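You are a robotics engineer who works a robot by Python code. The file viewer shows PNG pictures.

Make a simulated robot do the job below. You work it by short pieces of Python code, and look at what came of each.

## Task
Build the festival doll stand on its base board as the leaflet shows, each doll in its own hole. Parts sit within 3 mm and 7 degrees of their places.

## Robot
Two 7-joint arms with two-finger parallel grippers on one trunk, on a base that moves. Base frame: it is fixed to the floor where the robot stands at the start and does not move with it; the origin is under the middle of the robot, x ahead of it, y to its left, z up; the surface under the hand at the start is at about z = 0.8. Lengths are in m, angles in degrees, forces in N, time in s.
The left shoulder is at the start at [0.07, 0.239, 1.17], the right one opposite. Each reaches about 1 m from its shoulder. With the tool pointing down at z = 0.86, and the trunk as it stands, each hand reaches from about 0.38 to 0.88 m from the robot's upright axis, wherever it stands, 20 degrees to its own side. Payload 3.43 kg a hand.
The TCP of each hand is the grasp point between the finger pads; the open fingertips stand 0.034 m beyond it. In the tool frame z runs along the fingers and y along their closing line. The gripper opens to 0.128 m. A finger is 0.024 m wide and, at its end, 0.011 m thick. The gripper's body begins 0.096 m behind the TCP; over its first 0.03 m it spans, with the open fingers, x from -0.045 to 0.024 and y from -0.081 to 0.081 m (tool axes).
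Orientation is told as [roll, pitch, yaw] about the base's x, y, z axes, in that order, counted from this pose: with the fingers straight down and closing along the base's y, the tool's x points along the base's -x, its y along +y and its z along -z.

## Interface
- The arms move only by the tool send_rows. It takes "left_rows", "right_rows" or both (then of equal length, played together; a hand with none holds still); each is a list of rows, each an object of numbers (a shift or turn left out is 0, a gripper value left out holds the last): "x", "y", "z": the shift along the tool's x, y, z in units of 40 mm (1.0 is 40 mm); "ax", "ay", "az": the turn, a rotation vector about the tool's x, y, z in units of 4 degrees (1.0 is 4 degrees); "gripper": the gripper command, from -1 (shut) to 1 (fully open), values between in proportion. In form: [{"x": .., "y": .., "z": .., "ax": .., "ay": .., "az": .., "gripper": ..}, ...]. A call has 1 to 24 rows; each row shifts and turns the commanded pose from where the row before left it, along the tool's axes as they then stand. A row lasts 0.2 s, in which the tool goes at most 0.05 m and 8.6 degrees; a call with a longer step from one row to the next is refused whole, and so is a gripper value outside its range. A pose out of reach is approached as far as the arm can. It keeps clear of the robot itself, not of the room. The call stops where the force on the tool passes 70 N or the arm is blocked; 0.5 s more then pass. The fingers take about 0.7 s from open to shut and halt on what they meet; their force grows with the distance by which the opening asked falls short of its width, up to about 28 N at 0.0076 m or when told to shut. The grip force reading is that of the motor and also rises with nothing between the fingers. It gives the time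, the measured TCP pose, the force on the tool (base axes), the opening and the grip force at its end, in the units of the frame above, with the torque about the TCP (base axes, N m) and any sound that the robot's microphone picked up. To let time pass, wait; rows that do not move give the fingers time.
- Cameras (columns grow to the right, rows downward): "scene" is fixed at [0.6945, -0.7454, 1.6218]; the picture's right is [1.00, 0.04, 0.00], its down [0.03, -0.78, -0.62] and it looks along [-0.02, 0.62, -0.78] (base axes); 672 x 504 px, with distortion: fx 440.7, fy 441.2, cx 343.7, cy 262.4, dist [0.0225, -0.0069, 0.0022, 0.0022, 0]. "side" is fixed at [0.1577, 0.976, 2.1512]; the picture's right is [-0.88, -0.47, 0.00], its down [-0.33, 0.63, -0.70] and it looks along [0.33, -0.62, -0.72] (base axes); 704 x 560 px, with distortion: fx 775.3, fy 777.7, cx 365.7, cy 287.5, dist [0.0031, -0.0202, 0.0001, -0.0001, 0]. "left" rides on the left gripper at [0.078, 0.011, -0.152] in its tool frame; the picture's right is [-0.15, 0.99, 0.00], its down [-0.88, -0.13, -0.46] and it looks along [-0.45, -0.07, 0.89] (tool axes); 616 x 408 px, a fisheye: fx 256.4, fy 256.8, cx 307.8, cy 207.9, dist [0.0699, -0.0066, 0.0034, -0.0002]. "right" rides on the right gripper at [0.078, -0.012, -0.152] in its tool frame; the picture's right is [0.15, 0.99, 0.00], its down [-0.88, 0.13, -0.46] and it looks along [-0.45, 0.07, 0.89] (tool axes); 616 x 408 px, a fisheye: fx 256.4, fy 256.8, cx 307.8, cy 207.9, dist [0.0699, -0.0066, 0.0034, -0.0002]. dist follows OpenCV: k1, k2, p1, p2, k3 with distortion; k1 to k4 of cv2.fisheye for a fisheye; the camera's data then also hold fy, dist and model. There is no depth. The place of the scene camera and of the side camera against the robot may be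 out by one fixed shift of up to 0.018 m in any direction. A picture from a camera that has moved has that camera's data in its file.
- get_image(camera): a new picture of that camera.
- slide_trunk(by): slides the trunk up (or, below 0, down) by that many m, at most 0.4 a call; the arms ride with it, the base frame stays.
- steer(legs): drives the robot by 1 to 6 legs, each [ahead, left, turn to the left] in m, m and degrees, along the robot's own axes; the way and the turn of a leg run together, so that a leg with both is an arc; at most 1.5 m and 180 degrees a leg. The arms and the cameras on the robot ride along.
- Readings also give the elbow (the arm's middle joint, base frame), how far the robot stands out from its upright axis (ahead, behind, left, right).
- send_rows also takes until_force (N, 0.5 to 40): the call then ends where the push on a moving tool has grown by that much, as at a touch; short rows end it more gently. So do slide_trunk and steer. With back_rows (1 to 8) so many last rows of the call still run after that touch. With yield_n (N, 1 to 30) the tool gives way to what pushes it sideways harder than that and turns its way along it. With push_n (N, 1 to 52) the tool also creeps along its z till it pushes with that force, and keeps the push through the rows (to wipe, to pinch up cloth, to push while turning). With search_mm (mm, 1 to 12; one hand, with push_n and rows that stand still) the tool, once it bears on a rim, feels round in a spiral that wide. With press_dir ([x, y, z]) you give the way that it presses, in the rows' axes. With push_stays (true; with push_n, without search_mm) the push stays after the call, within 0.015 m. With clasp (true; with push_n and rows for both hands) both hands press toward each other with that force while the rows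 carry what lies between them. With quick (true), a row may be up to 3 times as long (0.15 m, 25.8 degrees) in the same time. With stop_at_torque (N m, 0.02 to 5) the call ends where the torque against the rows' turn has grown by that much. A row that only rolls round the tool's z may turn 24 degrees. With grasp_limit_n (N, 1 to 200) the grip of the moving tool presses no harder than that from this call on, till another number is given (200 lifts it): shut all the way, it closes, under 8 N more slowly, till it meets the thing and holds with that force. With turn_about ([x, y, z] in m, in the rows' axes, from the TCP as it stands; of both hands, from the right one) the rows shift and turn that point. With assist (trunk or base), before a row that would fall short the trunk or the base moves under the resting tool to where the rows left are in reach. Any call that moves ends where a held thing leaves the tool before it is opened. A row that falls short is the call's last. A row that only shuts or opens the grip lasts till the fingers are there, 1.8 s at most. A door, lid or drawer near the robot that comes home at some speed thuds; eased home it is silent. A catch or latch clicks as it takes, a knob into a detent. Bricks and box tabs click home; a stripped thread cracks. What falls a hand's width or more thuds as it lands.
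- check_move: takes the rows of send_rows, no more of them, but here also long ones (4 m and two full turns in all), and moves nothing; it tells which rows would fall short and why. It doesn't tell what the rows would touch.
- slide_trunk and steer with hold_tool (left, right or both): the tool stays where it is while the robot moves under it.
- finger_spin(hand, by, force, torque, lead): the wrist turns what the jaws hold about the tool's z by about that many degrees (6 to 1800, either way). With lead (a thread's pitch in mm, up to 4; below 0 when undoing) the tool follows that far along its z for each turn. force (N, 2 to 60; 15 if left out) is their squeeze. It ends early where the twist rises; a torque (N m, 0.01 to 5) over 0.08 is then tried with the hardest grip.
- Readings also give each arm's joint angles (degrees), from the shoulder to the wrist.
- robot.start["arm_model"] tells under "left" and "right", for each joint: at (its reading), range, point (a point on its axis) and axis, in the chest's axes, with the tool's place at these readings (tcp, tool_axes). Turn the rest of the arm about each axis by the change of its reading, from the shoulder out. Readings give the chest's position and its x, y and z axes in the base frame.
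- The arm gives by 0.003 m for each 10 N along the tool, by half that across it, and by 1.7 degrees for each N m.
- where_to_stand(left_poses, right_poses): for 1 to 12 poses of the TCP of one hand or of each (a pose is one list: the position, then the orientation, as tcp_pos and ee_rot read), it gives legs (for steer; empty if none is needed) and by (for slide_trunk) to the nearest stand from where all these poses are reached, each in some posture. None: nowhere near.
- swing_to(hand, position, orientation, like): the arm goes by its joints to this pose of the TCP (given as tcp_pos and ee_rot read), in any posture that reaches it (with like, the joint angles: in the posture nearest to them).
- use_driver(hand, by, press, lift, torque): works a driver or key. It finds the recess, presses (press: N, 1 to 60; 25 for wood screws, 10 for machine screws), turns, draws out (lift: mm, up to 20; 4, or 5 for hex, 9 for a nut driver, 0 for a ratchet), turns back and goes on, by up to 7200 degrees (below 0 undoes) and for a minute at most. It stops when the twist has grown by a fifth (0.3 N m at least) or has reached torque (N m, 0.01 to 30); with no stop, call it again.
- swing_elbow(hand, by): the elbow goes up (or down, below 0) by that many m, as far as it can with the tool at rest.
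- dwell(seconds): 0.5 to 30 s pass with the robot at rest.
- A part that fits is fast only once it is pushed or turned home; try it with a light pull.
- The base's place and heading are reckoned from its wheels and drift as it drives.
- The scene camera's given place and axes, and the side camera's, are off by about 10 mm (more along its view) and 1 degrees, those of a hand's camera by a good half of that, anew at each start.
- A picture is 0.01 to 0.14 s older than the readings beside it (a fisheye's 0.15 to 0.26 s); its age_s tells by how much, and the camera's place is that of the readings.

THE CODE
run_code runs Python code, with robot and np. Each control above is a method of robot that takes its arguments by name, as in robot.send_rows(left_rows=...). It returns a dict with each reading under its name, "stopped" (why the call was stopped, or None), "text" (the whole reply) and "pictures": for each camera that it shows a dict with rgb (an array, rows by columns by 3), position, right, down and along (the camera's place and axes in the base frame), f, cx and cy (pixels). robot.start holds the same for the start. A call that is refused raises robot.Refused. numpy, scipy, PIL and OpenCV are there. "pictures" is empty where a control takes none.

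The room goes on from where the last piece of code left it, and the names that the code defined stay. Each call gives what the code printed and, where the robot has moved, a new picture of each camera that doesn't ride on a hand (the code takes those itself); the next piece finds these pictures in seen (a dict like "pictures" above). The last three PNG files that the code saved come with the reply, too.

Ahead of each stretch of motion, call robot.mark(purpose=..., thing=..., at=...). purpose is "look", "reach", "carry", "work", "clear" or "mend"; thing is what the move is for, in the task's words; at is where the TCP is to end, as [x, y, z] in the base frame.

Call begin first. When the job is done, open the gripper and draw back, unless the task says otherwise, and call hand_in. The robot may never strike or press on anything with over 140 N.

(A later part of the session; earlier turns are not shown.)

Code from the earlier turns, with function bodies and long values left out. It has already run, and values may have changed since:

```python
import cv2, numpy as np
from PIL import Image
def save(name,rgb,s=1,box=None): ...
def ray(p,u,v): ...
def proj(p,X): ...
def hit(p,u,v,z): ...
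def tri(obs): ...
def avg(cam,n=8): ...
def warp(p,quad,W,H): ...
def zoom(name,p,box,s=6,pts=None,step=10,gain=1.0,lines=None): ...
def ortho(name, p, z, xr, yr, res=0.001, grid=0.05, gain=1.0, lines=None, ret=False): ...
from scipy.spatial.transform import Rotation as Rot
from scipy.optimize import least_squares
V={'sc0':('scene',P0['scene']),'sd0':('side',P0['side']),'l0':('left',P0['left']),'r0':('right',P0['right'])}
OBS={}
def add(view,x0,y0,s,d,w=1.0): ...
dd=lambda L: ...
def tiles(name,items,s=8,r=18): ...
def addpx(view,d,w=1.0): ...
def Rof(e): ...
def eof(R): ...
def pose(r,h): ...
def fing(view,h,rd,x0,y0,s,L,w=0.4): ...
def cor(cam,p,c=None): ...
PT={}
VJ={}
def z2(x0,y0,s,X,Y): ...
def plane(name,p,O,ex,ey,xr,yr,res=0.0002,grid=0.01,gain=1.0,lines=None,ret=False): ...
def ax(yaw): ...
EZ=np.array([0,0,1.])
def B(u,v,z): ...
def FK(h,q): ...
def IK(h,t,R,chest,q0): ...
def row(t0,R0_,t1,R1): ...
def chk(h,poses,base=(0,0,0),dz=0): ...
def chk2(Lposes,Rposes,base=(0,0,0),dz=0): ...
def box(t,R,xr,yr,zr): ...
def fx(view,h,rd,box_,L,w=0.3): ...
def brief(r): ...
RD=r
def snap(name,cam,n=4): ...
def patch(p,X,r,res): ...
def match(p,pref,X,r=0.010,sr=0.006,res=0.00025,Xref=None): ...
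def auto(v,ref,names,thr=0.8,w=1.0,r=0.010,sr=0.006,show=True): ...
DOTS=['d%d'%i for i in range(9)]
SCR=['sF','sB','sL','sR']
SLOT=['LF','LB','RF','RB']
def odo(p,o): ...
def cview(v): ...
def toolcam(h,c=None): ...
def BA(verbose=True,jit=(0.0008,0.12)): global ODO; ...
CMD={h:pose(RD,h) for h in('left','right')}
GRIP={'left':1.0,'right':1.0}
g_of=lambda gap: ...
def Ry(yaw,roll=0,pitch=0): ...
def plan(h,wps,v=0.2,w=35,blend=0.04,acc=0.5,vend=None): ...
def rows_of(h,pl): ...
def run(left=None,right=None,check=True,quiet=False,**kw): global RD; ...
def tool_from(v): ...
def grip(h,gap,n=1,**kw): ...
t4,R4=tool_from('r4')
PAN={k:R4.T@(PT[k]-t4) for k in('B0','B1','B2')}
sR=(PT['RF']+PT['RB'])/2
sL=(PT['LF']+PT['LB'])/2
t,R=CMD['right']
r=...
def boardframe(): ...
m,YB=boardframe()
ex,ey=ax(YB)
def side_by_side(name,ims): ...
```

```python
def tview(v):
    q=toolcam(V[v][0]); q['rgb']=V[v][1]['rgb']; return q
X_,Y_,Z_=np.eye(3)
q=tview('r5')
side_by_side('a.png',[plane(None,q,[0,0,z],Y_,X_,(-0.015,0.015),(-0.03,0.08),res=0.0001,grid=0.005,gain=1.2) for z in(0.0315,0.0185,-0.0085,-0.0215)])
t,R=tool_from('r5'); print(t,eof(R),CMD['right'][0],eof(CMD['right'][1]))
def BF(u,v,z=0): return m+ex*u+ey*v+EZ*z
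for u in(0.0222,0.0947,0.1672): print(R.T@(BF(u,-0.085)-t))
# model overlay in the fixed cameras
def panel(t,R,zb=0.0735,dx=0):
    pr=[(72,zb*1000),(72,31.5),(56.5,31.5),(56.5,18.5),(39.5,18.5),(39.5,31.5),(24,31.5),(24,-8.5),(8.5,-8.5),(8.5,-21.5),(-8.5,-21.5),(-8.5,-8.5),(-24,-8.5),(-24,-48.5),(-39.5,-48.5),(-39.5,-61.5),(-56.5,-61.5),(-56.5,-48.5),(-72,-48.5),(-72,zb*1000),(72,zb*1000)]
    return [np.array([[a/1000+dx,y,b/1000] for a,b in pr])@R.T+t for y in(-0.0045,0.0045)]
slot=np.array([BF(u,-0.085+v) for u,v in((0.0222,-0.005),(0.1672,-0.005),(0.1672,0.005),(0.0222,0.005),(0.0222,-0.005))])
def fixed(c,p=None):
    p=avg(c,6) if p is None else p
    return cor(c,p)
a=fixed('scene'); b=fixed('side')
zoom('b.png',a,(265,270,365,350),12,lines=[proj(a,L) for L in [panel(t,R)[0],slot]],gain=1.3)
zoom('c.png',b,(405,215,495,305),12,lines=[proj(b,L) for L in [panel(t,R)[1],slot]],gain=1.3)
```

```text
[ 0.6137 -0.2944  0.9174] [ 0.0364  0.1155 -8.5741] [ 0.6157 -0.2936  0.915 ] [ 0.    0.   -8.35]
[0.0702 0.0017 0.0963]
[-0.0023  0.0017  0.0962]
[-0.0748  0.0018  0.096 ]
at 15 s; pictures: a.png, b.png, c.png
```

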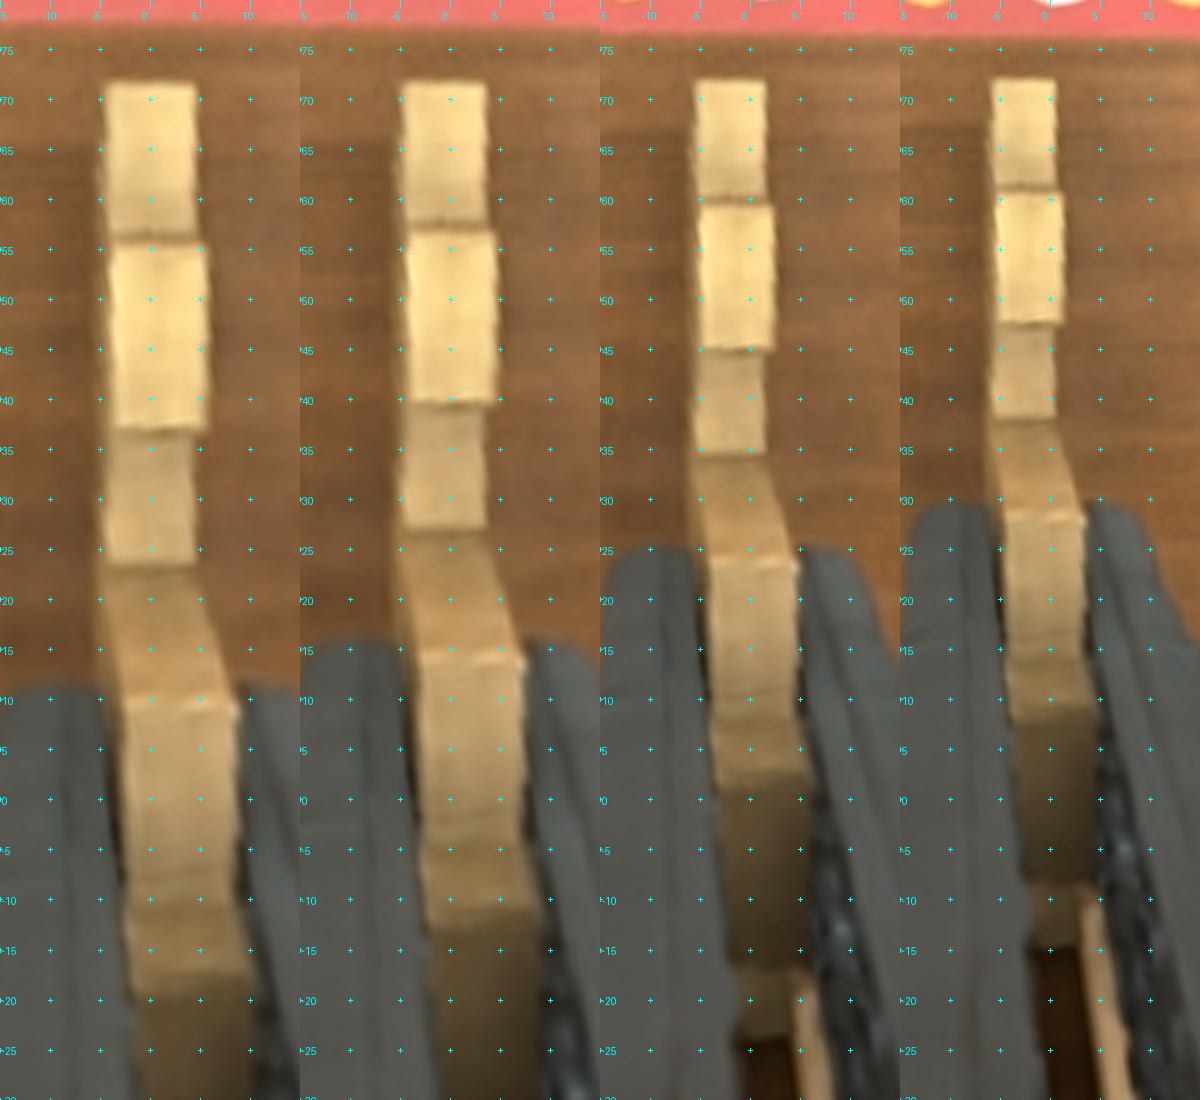

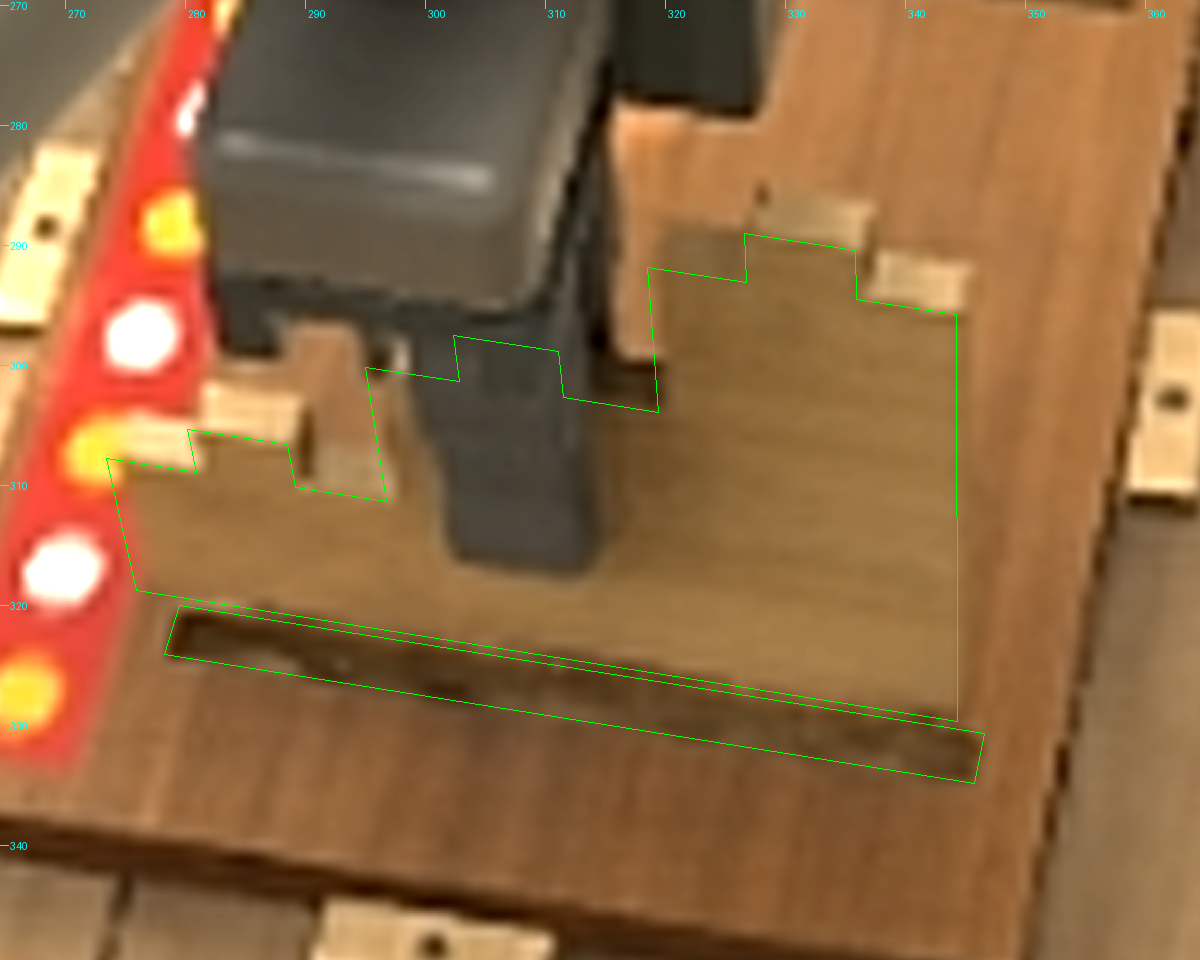

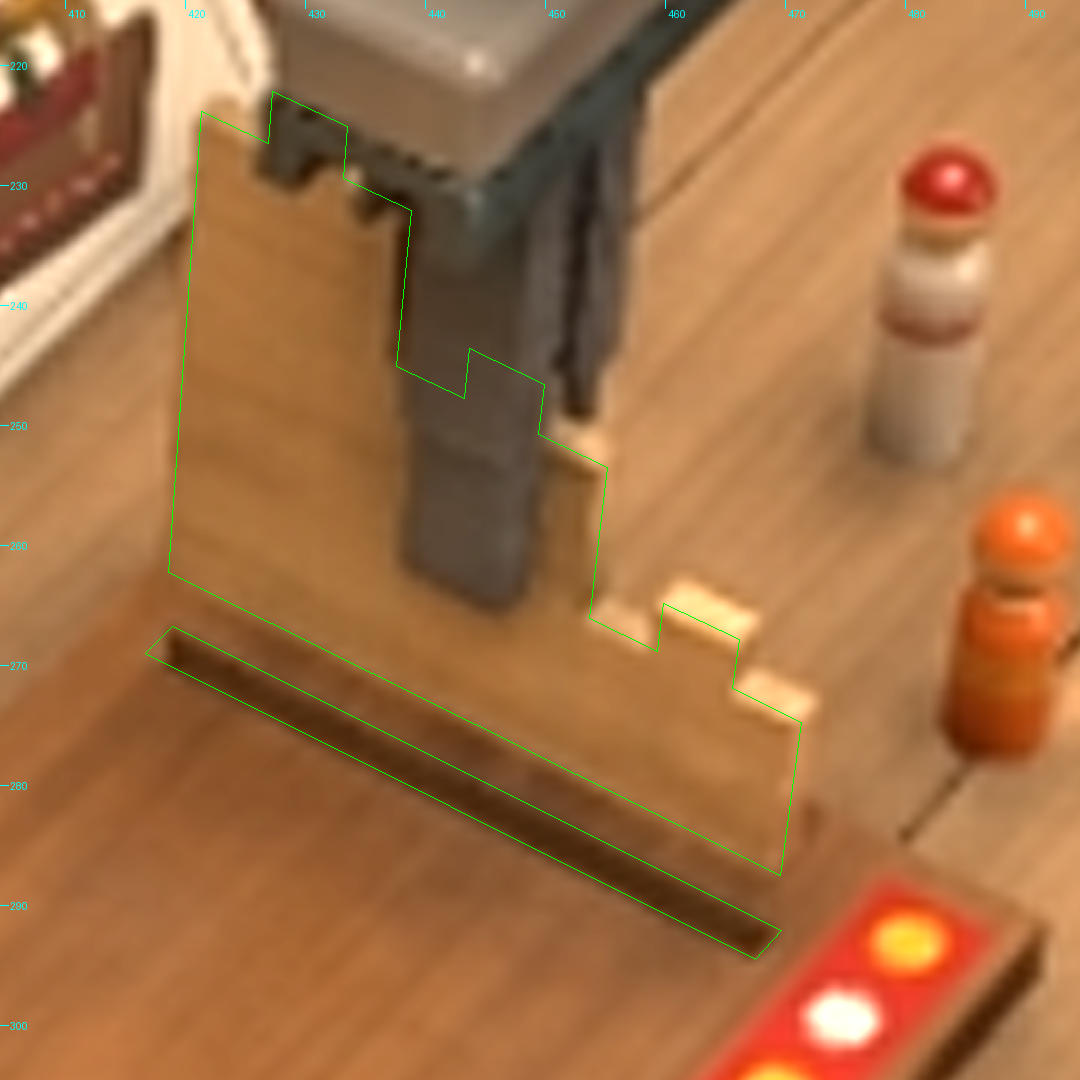

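```python
def locate(v,names=None,jit=(0.002,0.15),show=True):
    cam,p=V[v]; q0=cor(cam,p)
    ks=[k for (vv,k) in OBS if vv==v and k in PT and (names is None or k in names)]
    X=np.array([PT[k] for k in ks]); o=np.array([OBS[(v,k)] for k in ks])
    f=lambda j: np.r_[((proj(cor(cam,q0,j),X)-o[:,:2])*o[:,2:3]/0.2).ravel(),j[:3]/jit[0],j[3:]/np.radians(jit[1])]
    s=least_squares(f,np.zeros(6),loss='soft_l1',f_scale=2,x_scale=0.001); VJ[v]=s.x
    e=np.linalg.norm(proj(cview(v),X)-o[:,:2],axis=1)
    if show: print(v,'n',len(ks),'rms %.2f max %.2f %s'%(np.sqrt((e**2).mean()),e.max(),ks[e.argmax()]),np.round(s.x[:3]*1000,1),np.round(np.degrees(s.x[3:]),2))
    return tool_from(v)
def rel(h,d,dyaw=0):
    t,R=CMD[h]; return t+R@np.array(d),Rot.from_euler('z',dyaw,degrees=True).as_matrix()@R
t1,_=rel('right',[-0.0022,0.0015,0.008]); t2,_=rel('right',[-0.0022,0.0015,0.0185])
r=run(right=plan('right',[(t1,None),(t2,None)],v=0.05))
snap('r6','right'); auto('r6','r5',DOTS,r=0.011); auto('r6','r5',['sF','sR','LF','LB','t3'],r=0.007,thr=0.7)
t,R=locate('r6'); print(t,eof(R))
for u in(0.0222,0.0947,0.1672): print(R.T@(BF(u,-0.085)-t))
zoom('a.png',V['r6'][1],(270,60,360,200),8,lines=[proj(cview('r6'),slot)],gain=1.2)
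```

```text
t 16.3 rows 3 stopped: None
  right [ 0.6173 -0.2917  0.9   ] [0.2, 0.1, -8.4] err mm [-0.8  0.7  3.5] F [-0.2, -0.3, -0.3] T [-0.02, -0.01, 0.0] gap 0.0087 28.3 elbow [0.4139, -0.5618, 1.1694] q [  71.   57.  -86.  124. -105.   86. -112.]
  > right joints allow a turn about the tool's z of: [290.0, -60.0]
r6 d0(0.1,-3.2|0.99) d1(0.2,-3.1|1.00) d2(0.2,-2.9|1.00) d3(0.2,-2.7|1.00) d4(0.3,-2.5|1.00) d5(0.3,-2.3|1.00) d6(0.4,-2.1|1.00) d7(0.5,-1.9|1.00) d8(0.5,-1.6|0.99)
r6 sF(0.5,-2.6|0.97) sR(-0.1,-1.1|0.97) LF(0.1,-3.1|0.89) LB(-1.2,-2.9|0.98) t3(-1.1,-4.1|0.98)
r6 n 14 rms 0.07 max 0.15 sR [ 1.8  0.6 -1.9] [-0.01 -0.04  0.02]
[ 0.6171 -0.2912  0.9011] [ 0.0887  0.0916 -8.5264]
[ 0.0732 -0.0019  0.08  ]
[ 0.0007 -0.0019  0.0799]
[-0.0718 -0.0019  0.0798]
at 16 s; pictures: scene, side, a.png
```

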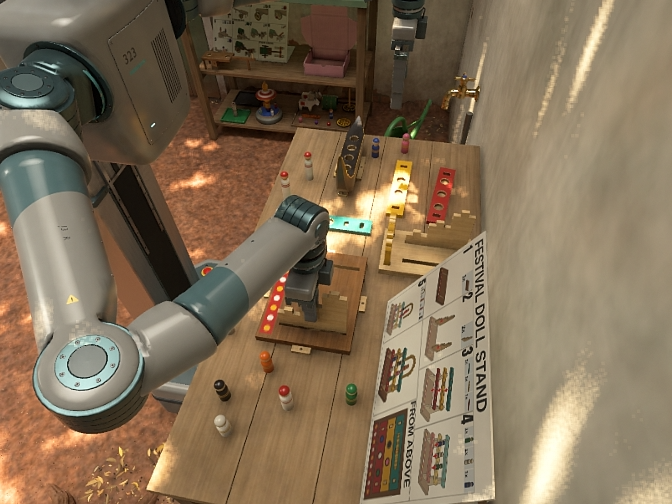

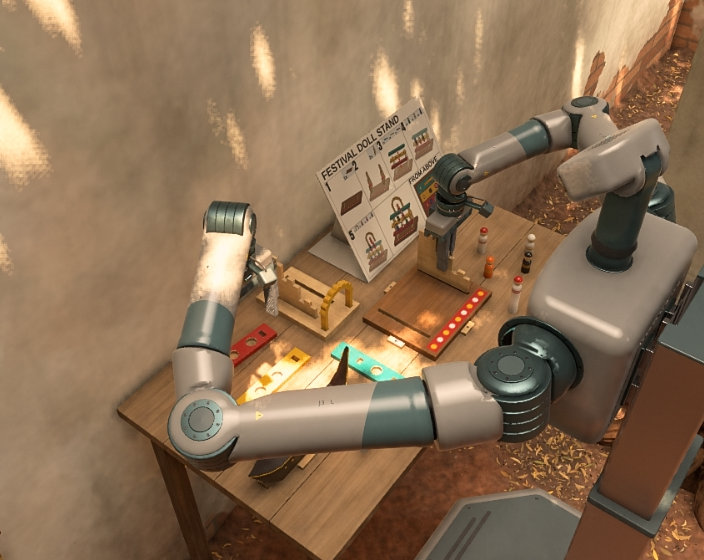

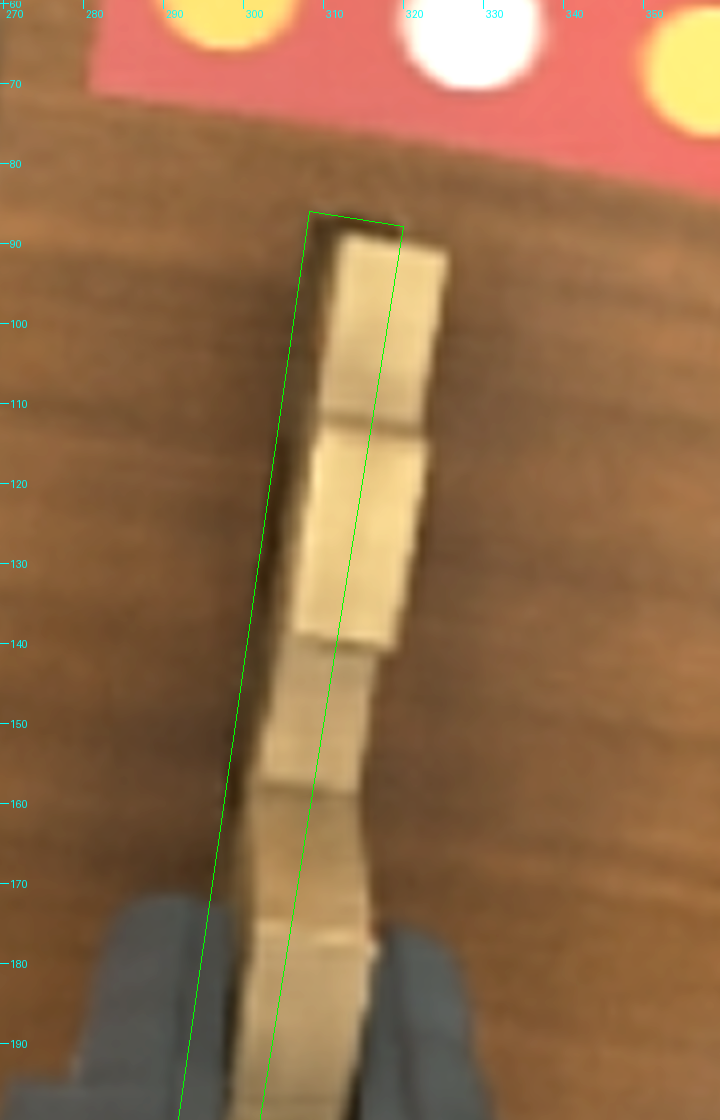

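```python
def look_board(name,h='right',ref='r5',show=False,extra=('sF','sR','LF','LB','t3')):
    snap(name,h); auto(name,ref,DOTS,r=0.011,show=show); auto(name,ref,list(extra),r=0.007,thr=0.8,show=show)
    return locate(name)
t1,_=rel('right',[0.0008,-0.0021,0.002])
r=run(right=[(t1,CMD['right'][1],GRIP['right'])])
t,R=look_board('r7'); print(t,eof(R))
for u in(0.0222,0.0947,0.1672): print(R.T@(BF(u,-0.085)-t))
zoom('a.png',V['r7'][1],(270,60,360,200),8,gain=1.4)
```

```text
t 17.0 rows 1 stopped: None
  right [ 0.6148 -0.2937  0.8967] [0.2, 0.1, -8.4] err mm [-2.2  0.6  2.2] F [0.2, 0.3, -0.9] T [-0.03, -0.01, -0.01] gap 0.0087 28.1 elbow [0.4097, -0.5639, 1.1699] q [  71.   57.  -86.  124. -105.   86. -113.]
  > right joints allow a turn about the tool's z of: [290.0, -60.0]
r7 n 14 rms 0.07 max 0.15 sR [ 0.1  2.3 -1.4] [-0.   -0.11  0.01]
[ 0.6164 -0.293   0.8978] [ 0.1019  0.0719 -8.5616]
[ 0.0727 -0.0001  0.0767]
[ 0.0002 -0.0001  0.0766]
[-0.0723 -0.      0.0765]
at 17 s; pictures: scene, side, a.png
```

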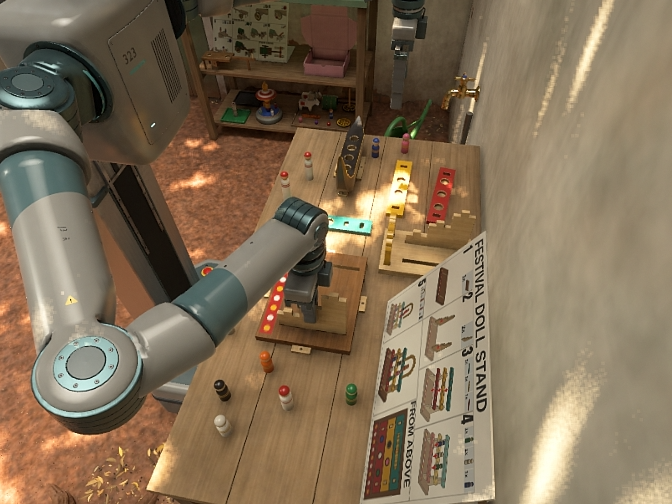

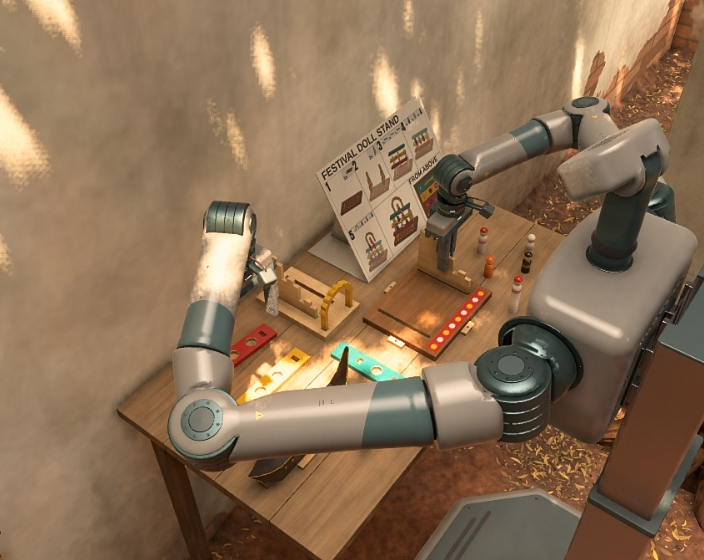

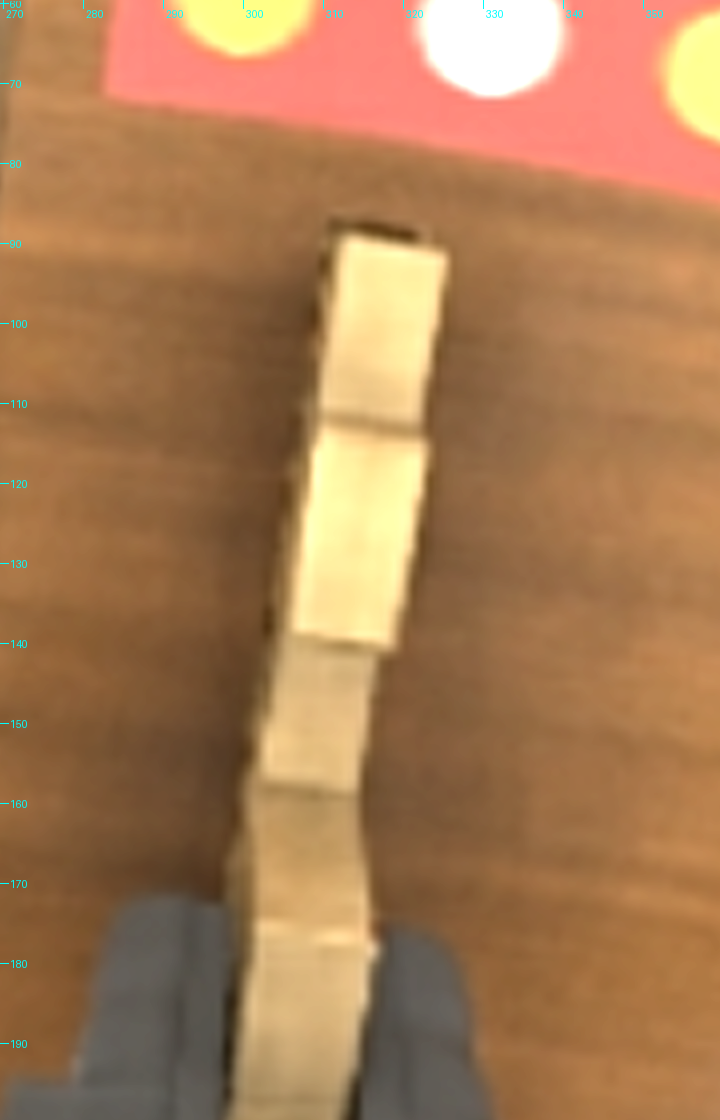

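```python
def down(h,dist,step=0.002,f=6,d=(0,0),**kw):
    t,R=CMD[h]; n=int(np.ceil(dist/step)); dd_=R@np.array([d[0],d[1],0])
    return run(**{h:[(t+dd_-EZ*dist*(i+1)/n,R,GRIP[h]) for i in range(n)]},until_force=f,check=False,**kw)
r=down('right',0.022,step=0.002,f=6)
t,R=look_board('r8'); print(t,eof(R))
for u in(0.0222,0.0947,0.1672): print(R.T@(BF(u,-0.085)-t))
zoom('a.png',V['r8'][1],(270,60,360,200),8,gain=1.4)
```

```text
t 18.6 rows 11 stopped: stopped in row 5 (right hand): the force on the tool changed by as much as was asked; the commanded pose now lies on the row's line, as far along as the tool got
  right [ 0.6152 -0.2934  0.8919] [0.2, 0.1, -8.5] err mm [0. 0. 0.] F [0.2, -0.4, -0.8] T [0.05, 0.05, 0.06] gap 0.0087 27.9 elbow [0.4119, -0.566, 1.1674] q [  71.   57.  -86.  124. -106.   85. -113.]
  > right joints allow a turn about the tool's z of: [290.0, -60.0]
  > stopped in row 5 (right hand): the force on the tool changed by as much as was asked; the commanded pose now lies on the row's line, as far along as the tool got
r8 n 14 rms 0.07 max 0.14 sF [ 1.   0.9 -0.2] [-0.07  0.02  0.03]
[ 0.6164 -0.2935  0.8924] [ 0.1936  0.1209 -8.6263]
[0.0728 0.0002 0.0714]
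[0.0003 0.0003 0.0712]
[-0.0722  0.0004  0.0711]
at 19 s; pictures: scene, side, a.png
```

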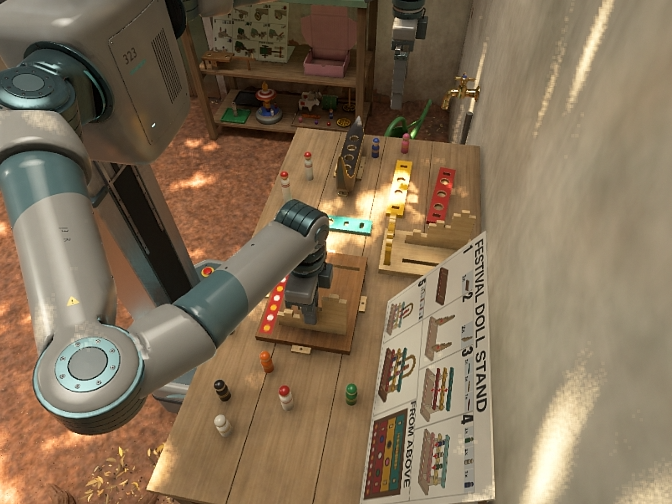

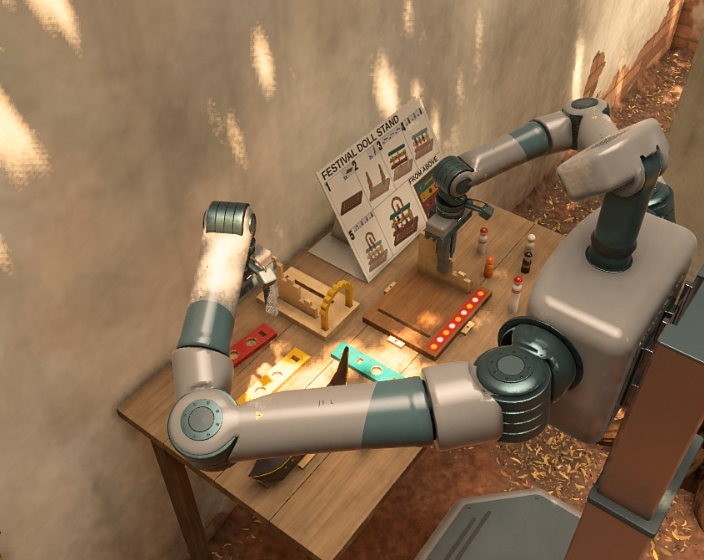

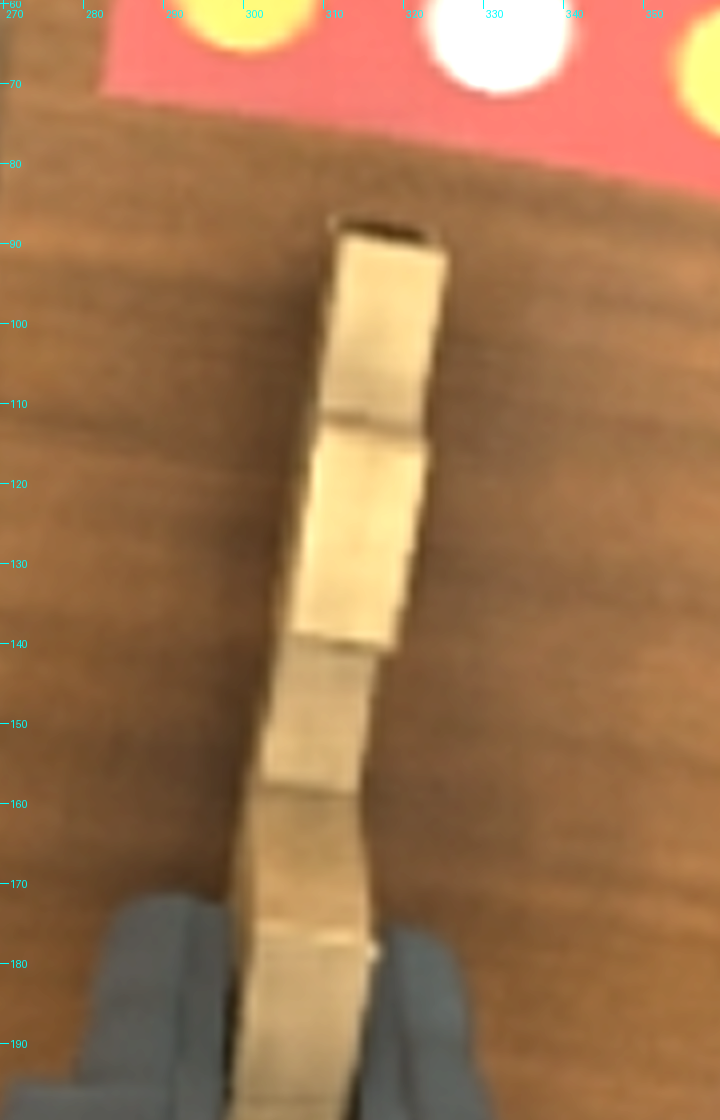

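```python
t5,R5=tool_from('r5')
i1=plane(None,b,t5+R5@[0,0.0045,0],R5[:,0],-R5[:,2],(-0.085,0.085),(-0.105,0.0),res=0.00025,grid=0.005,gain=1.4)
i2=plane(None,a,t5+R5@[0,-0.0045,0],R5[:,0],-R5[:,2],(-0.085,0.085),(-0.105,0.0),res=0.00025,grid=0.005,gain=1.4)
a8=fixed('scene'); b8=fixed('side'); t,R=tool_from('r8')
i3=plane(None,b8,t+R@[0,0.0045,0],R[:,0],-R[:,2],(-0.085,0.085),(-0.105,0.0),res=0.00025,grid=0.005,gain=1.4)
i4=plane(None,a8,t+R@[0,-0.0045,0],R[:,0],-R[:,2],(-0.085,0.085),(-0.105,0.0),res=0.00025,grid=0.005,gain=1.4)
side_by_side('a.png',[i1,i2]); side_by_side('b.png',[i3,i4])
A=plane(None,b,t5+R5@[0,0.0045,0],R5[:,0],-R5[:,2],(-0.06,0.06),(-0.09,-0.06),res=0.001,ret=True).astype(float).mean(1)
print(np.c_[np.arange(60,60+len(A)),A].round())
```

```text
[[ 60. 127.  84.  44.]
 [ 61. 126.  84.  43.]
 [ 62. 125.  83.  43.]
 [ 63. 125.  82.  42.]
 [ 64. 124.  82.  42.]
 [ 65. 124.  81.  42.]
 [ 66. 123.  81.  42.]
 [ 67. 123.  81.  42.]
 [ 68. 123.  82.  43.]
 [ 69. 124.  83.  45.]
 [ 70. 126.  84.  47.]
 [ 71. 126.  85.  48.]
 [ 72. 125.  85.  49.]
 [ 73. 121.  81.  46.]
 [ 74. 115.  76.  42.]
 [ 75. 108.  69.  36.]
 [ 76. 101.  63.  31.]
 [ 77.  96.  58.  28.]
 [ 78.  93.  56.  27.]
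 [ 79.  92.  55.  27.]
 [ 80.  93.  56.  28.]
 [ 81.  93.  56.  29.]
 [ 82.  93.  57.  31.]
 [ 83.  94.  59.  32.]
 [ 84.  94.  60.  34.]
 [ 85.  95.  61.  35.]
 [ 86.  93.  60.  35.]
 [ 87.  90.  58.  33.]
 [ 88.  84.  53.  29.]
 [ 89.  77.  47.  24.]]
at 19 s; pictures: a.png, b.png
```

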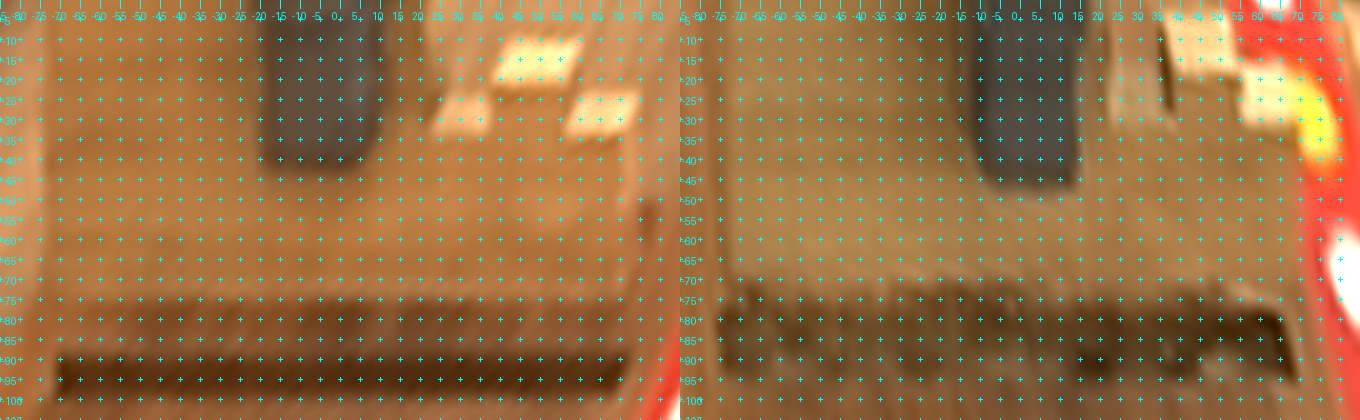

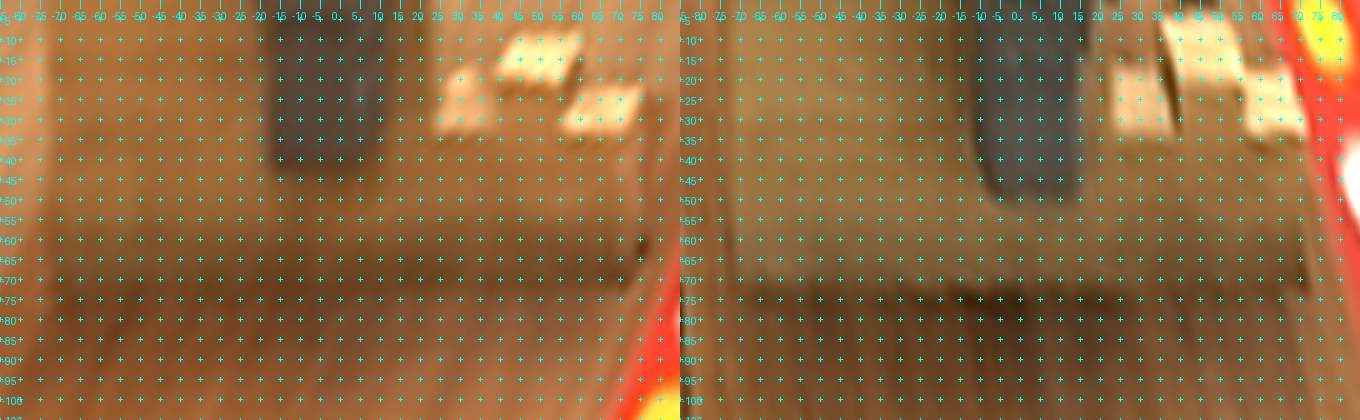

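```python
def raw(h,rows,**kw):
    global RD
    r=robot.send_rows(**{h+'_rows':rows},**kw); RD=r
    t,R=CMD[h]
    for w_ in rows:
        t=t+R@np.array([w_.get(k,0) for k in'xyz'])*0.04; R=R@Rot.from_rotvec(np.radians(4*np.array([w_.get(k,0) for k in('ax','ay','az')]))).as_matrix()
        GRIP[h]=w_.get('gripper',GRIP[h])
    CMD[h]=(np.array(r[h+'_tcp_pos']),R)
    print('\n'.join(ln for ln in r['text'].split('\n') if not ln.startswith((('left' if h=='right' else 'right'),'trunk travel','robot x','stands out','chest'))))
    return r
robot.mark(purpose='work',thing='side panel',at=[0.616,-0.2935,0.881])
r=raw('right',[{'x':0.0003/0.04,'y':0.00005/0.04}]*3+[{'x':0}]*3,push_n=5)
t,R=look_board('r9'); print(t,eof(R))
for u in(0.0222,0.0947,0.1672): print(R.T@(BF(u,-0.085)-t))
zoom('a.png',V['r9'][1],(270,60,360,200),8,gain=1.4)
```

```text
time: 20.1
right_tcp_pos: [0.6155, -0.2943, 0.8823]
right_ee_rot: [0.1, 0.0, -8.5]
right_wrist_force: [-0.1, 0.3, -0.5]
right_mean force: [-0.17, 0.12, -0.36]
right_torque: [-0.01, 0.02, 0.01]
right_finger_gap: 0.0087
right_finger_force: 27.8
right_joint angles: [69.6, 56.6, -86.7, 123.3, -107.1, 84.5, -112.7]
right_elbow: [0.4088, -0.5621, 1.1617]
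right joints allow a turn about the tool's z of: [290.0, -60.0]
r9 n 14 rms 0.09 max 0.18 sR [ 0.6  0.8 -1.6] [ 0.01 -0.1   0.05]
[ 0.6159 -0.2933  0.8852] [ 0.0992 -0.0272 -8.668 ]
[0.0724 0.0001 0.064 ]
[-0.0001  0.0003  0.064 ]
[-0.0726  0.0005  0.064 ]
at 20 s; pictures: scene, side, a.png
```

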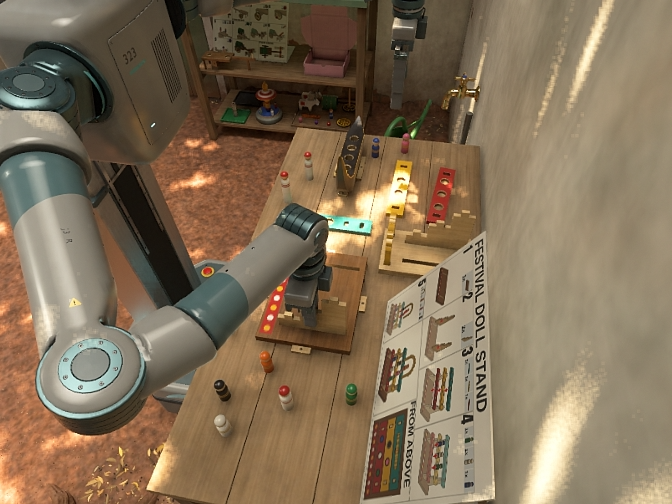

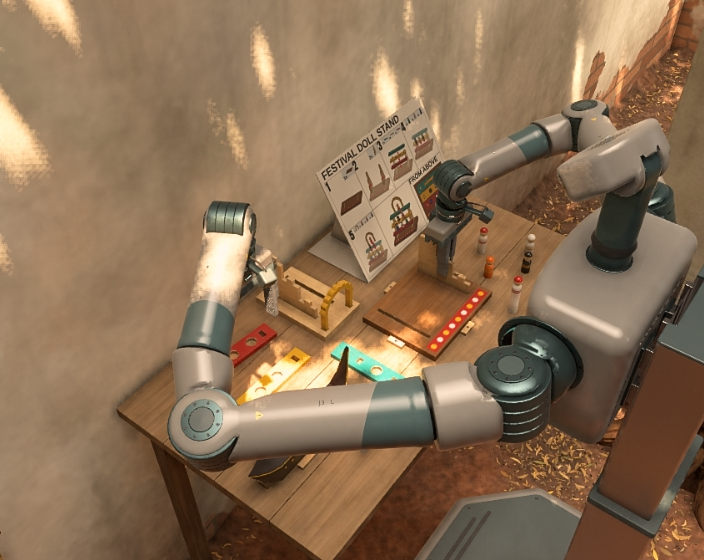

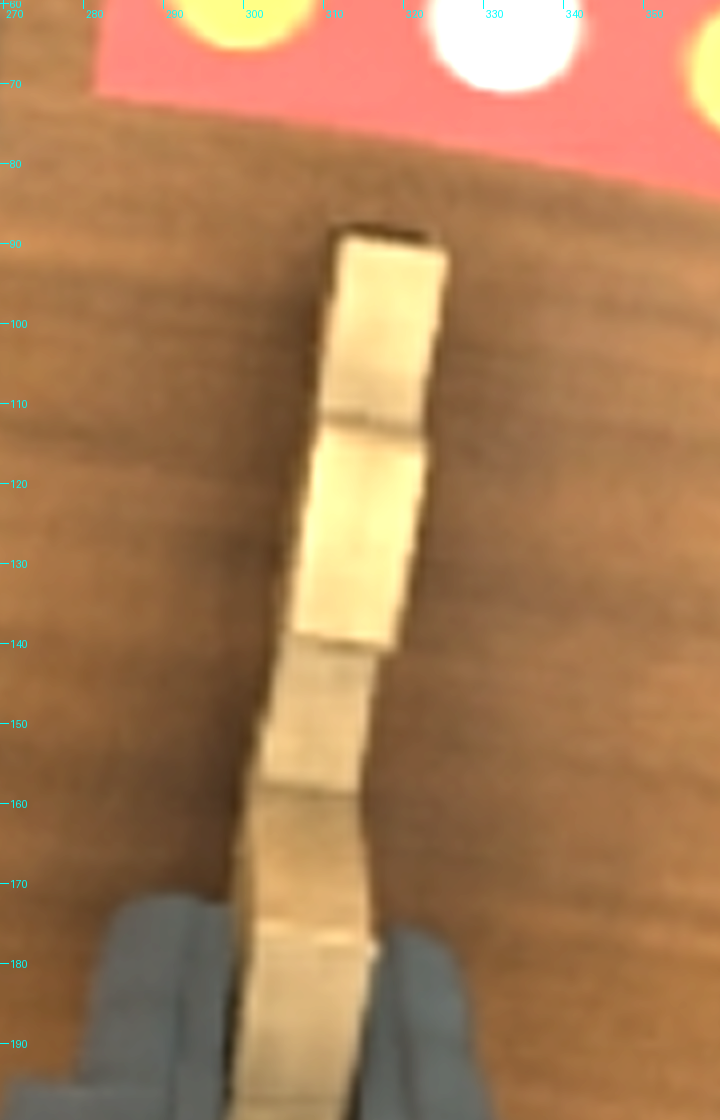

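```python
r=down('right',0.012,step=0.002,f=12)
t,R=look_board('r10'); print(t,eof(R))
for u in(0.0222,0.0947,0.1672): print(R.T@(BF(u,-0.085)-t))
zoom('a.png',V['r10'][1],(270,60,360,200),8,gain=1.4)
```

```text
t 21.5 rows 6 stopped: stopped in row 4 (right hand): the force on the tool changed by as much as was asked; the commanded pose now lies on the row's line, as far along as the tool got
  right [ 0.6156 -0.2943  0.8823] [0.2, 0.0, -8.5] err mm [0. 0. 0.] F [-0.5, 0.5, -0.7] T [0.05, -0.01, 0.0] gap 0.0087 28.4 elbow [0.4104, -0.5629, 1.1595] q [  70.   57.  -87.  123. -107.   84. -113.]
  > right joints allow a turn about the tool's z of: [290.0, -60.0]
  > stopped in row 4 (right hand): the force on the tool changed by as much as was asked; the commanded pose now lies on the row's line, as far along as the tool got
r10 n 14 rms 0.08 max 0.17 sR [ 0.8 -0.2  0. ] [-0.01 -0.14  0.  ]
[ 0.6159 -0.2932  0.8833] [ 0.0717 -0.0636 -8.6641]
[0.0724 0.0001 0.0621]
[-0.0001  0.0003  0.0621]
[-0.0726  0.0004  0.0622]
at 21 s; pictures: scene, side, a.png
```

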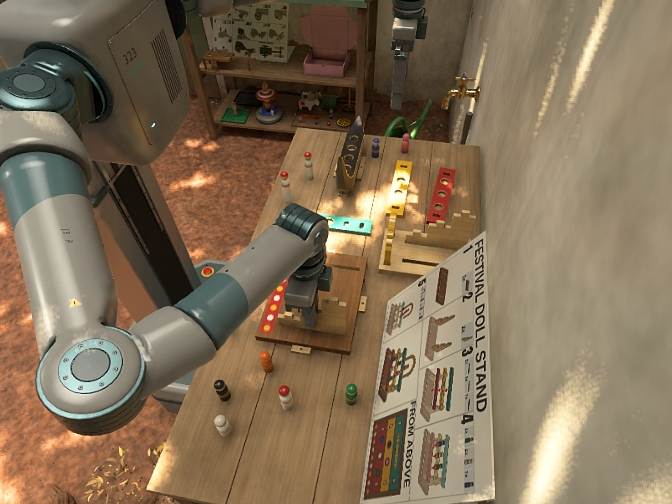

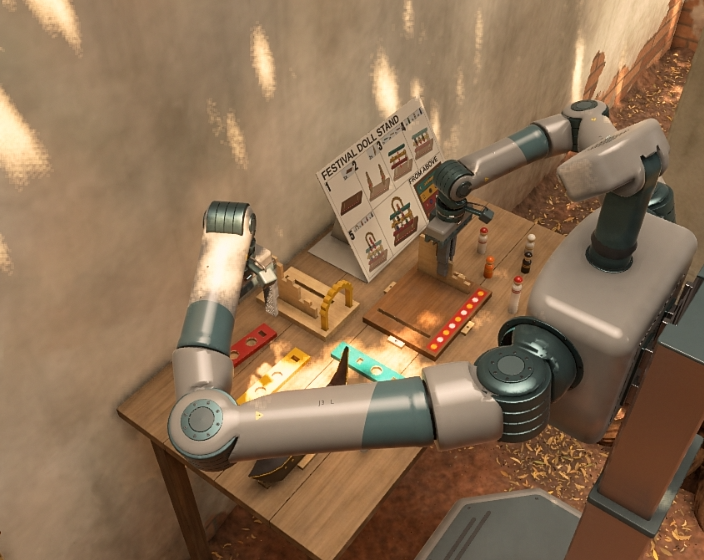

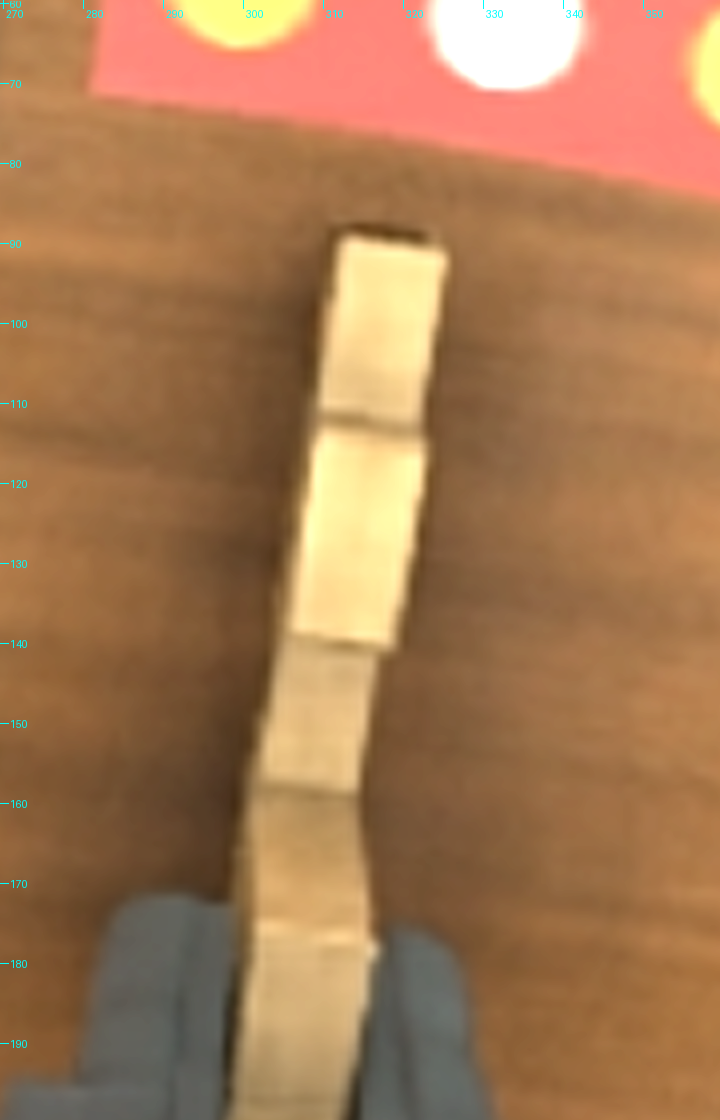

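```python
r=raw('right',[{'x':0}]*5,push_n=20)
t,R=look_board('r11'); print(t,eof(R))
print(R.T@(BF(0.0947,-0.085)-t))
q=tview('r11'); q5=tview('r5')
for z,x in((0.0185,0.048),(0.0315,0.028),(-0.0085,0.02)):
    print(match(q,q5,np.array([x,0,z]),r=0.004,sr=0.002,res=0.0001))
```

```text
time: 22.6
right_tcp_pos: [0.6157, -0.2939, 0.8821]
right_ee_rot: [-0.1, 0.0, -8.5]
right_wrist_force: [-2.9, -1.0, 20.2]
right_mean force: [-1.84, -1.07, 16.11]
right_torque: [-0.07, 0.07, 0.03]
right_finger_gap: 0.0087
right_finger_force: 27.9
right_joint angles: [69.4, 56.4, -86.6, 123.0, -107.3, 84.6, -112.8]
right_elbow: [0.4121, -0.5608, 1.16]
right joints allow a turn about the tool's z of: [290.0, -60.0]
r11 n 14 rms 0.10 max 0.17 t3 [ 1.6  0.1 -0. ] [-0.01 -0.07  0.18]
[ 0.6161 -0.293   0.883 ] [-0.0897 -0.1074 -8.6895]
[0.0001 0.0001 0.0618]
(array([ 0.0483, -0.0001,  0.0185]), np.float32(0.9595282))
(array([0.0278, 0.0002, 0.0315]), np.float32(0.6168436))
(array([ 0.02  ,  0.    , -0.0085]), np.float32(0.9402341))
at 23 s; pictures: scene, side
```

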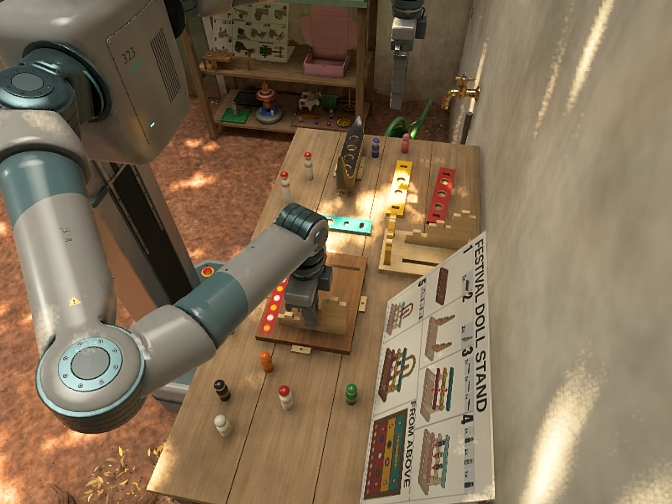

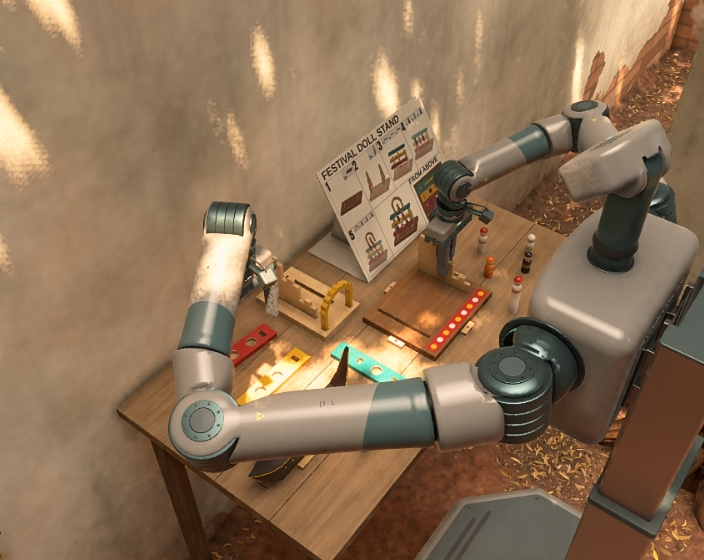

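```python
def sync(h,keepR=True):
    t,R=pose(RD,h); CMD[h]=(t,CMD[h][1] if keepR else R)
robot.mark(purpose='clear',thing='side panel',at=[0.616,-0.293,0.99])
r=grip('right',0.032); sync('right')
t,R=CMD['right']
r=run(right=plan('right',[([t[0],t[1],0.985],None)]))
gA=(PT['A0']+PT['A1']+PT['A2'])/3; d=PT['A2']-PT['A0']; print(gA,np.degrees(np.arctan2(d[1],d[0])))
sync('right')
robot.mark(purpose='reach',thing='side panel',at=[gA[0],gA[1],0.882])
r=run(right=plan('right',[([0.70,-0.2,1.005],None),([gA[0],gA[1],1.0],Ry(-8.35)),([gA[0],gA[1],0.91],None)],blend=0.03))
snap('r12','right')
zoom('a.png',V['r12'][1],(150,0,450,310),4,pts=proj(cview('r12'),np.array(list(PT.values()))),step=20,gain=1.2)
```

```text
t 24.2 rows 1 stopped: None
  right [ 0.6159 -0.2943  0.8827] [0.2, 0.0, -8.5] err mm [ 0.2 -0.4  0.6] F [-0.5, 0.2, -0.5] T [0.01, 0.0, -0.02] gap 0.0313 0.0 elbow [0.409, -0.5622, 1.1604] q [  70.   57.  -86.  123. -107.   85. -113.]
  > right joints allow a turn about the tool's z of: [290.0, -60.0]
t 25.7 rows 6 stopped: None
  right [ 0.6164 -0.2937  0.9767] [0.2, 0.0, -8.5] err mm [ 0.5  0.6 -8.3] F [0.4, 0.1, 0.2] T [0.0, 0.0, -0.02] gap 0.0313 0.0 elbow [0.4162, -0.5698, 1.2017] q [  78.   58.  -81.  127.  -96.   93. -112.]
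  > right joints allow a turn about the tool's z of: [280.0, -60.0]
[ 0.8947 -0.0563  0.9036] -7.976141238394221
t 29.9 rows 14 stopped: None
  right [ 0.892  -0.0556  0.9108] [0.1, 0.0, -8.5] err mm [-2.7  0.7  0.8] F [0.6, 0.6, 0.1] T [0.01, 0.0, -0.01] gap 0.0313 0.1 elbow [0.6294, -0.2737, 1.1702] q [  79.    8.  -86.   62. -101.   87. -126.]
  > right joints allow a turn about the tool's z of: [320.0, -40.0]
at 30 s; pictures: scene, side, a.png
```

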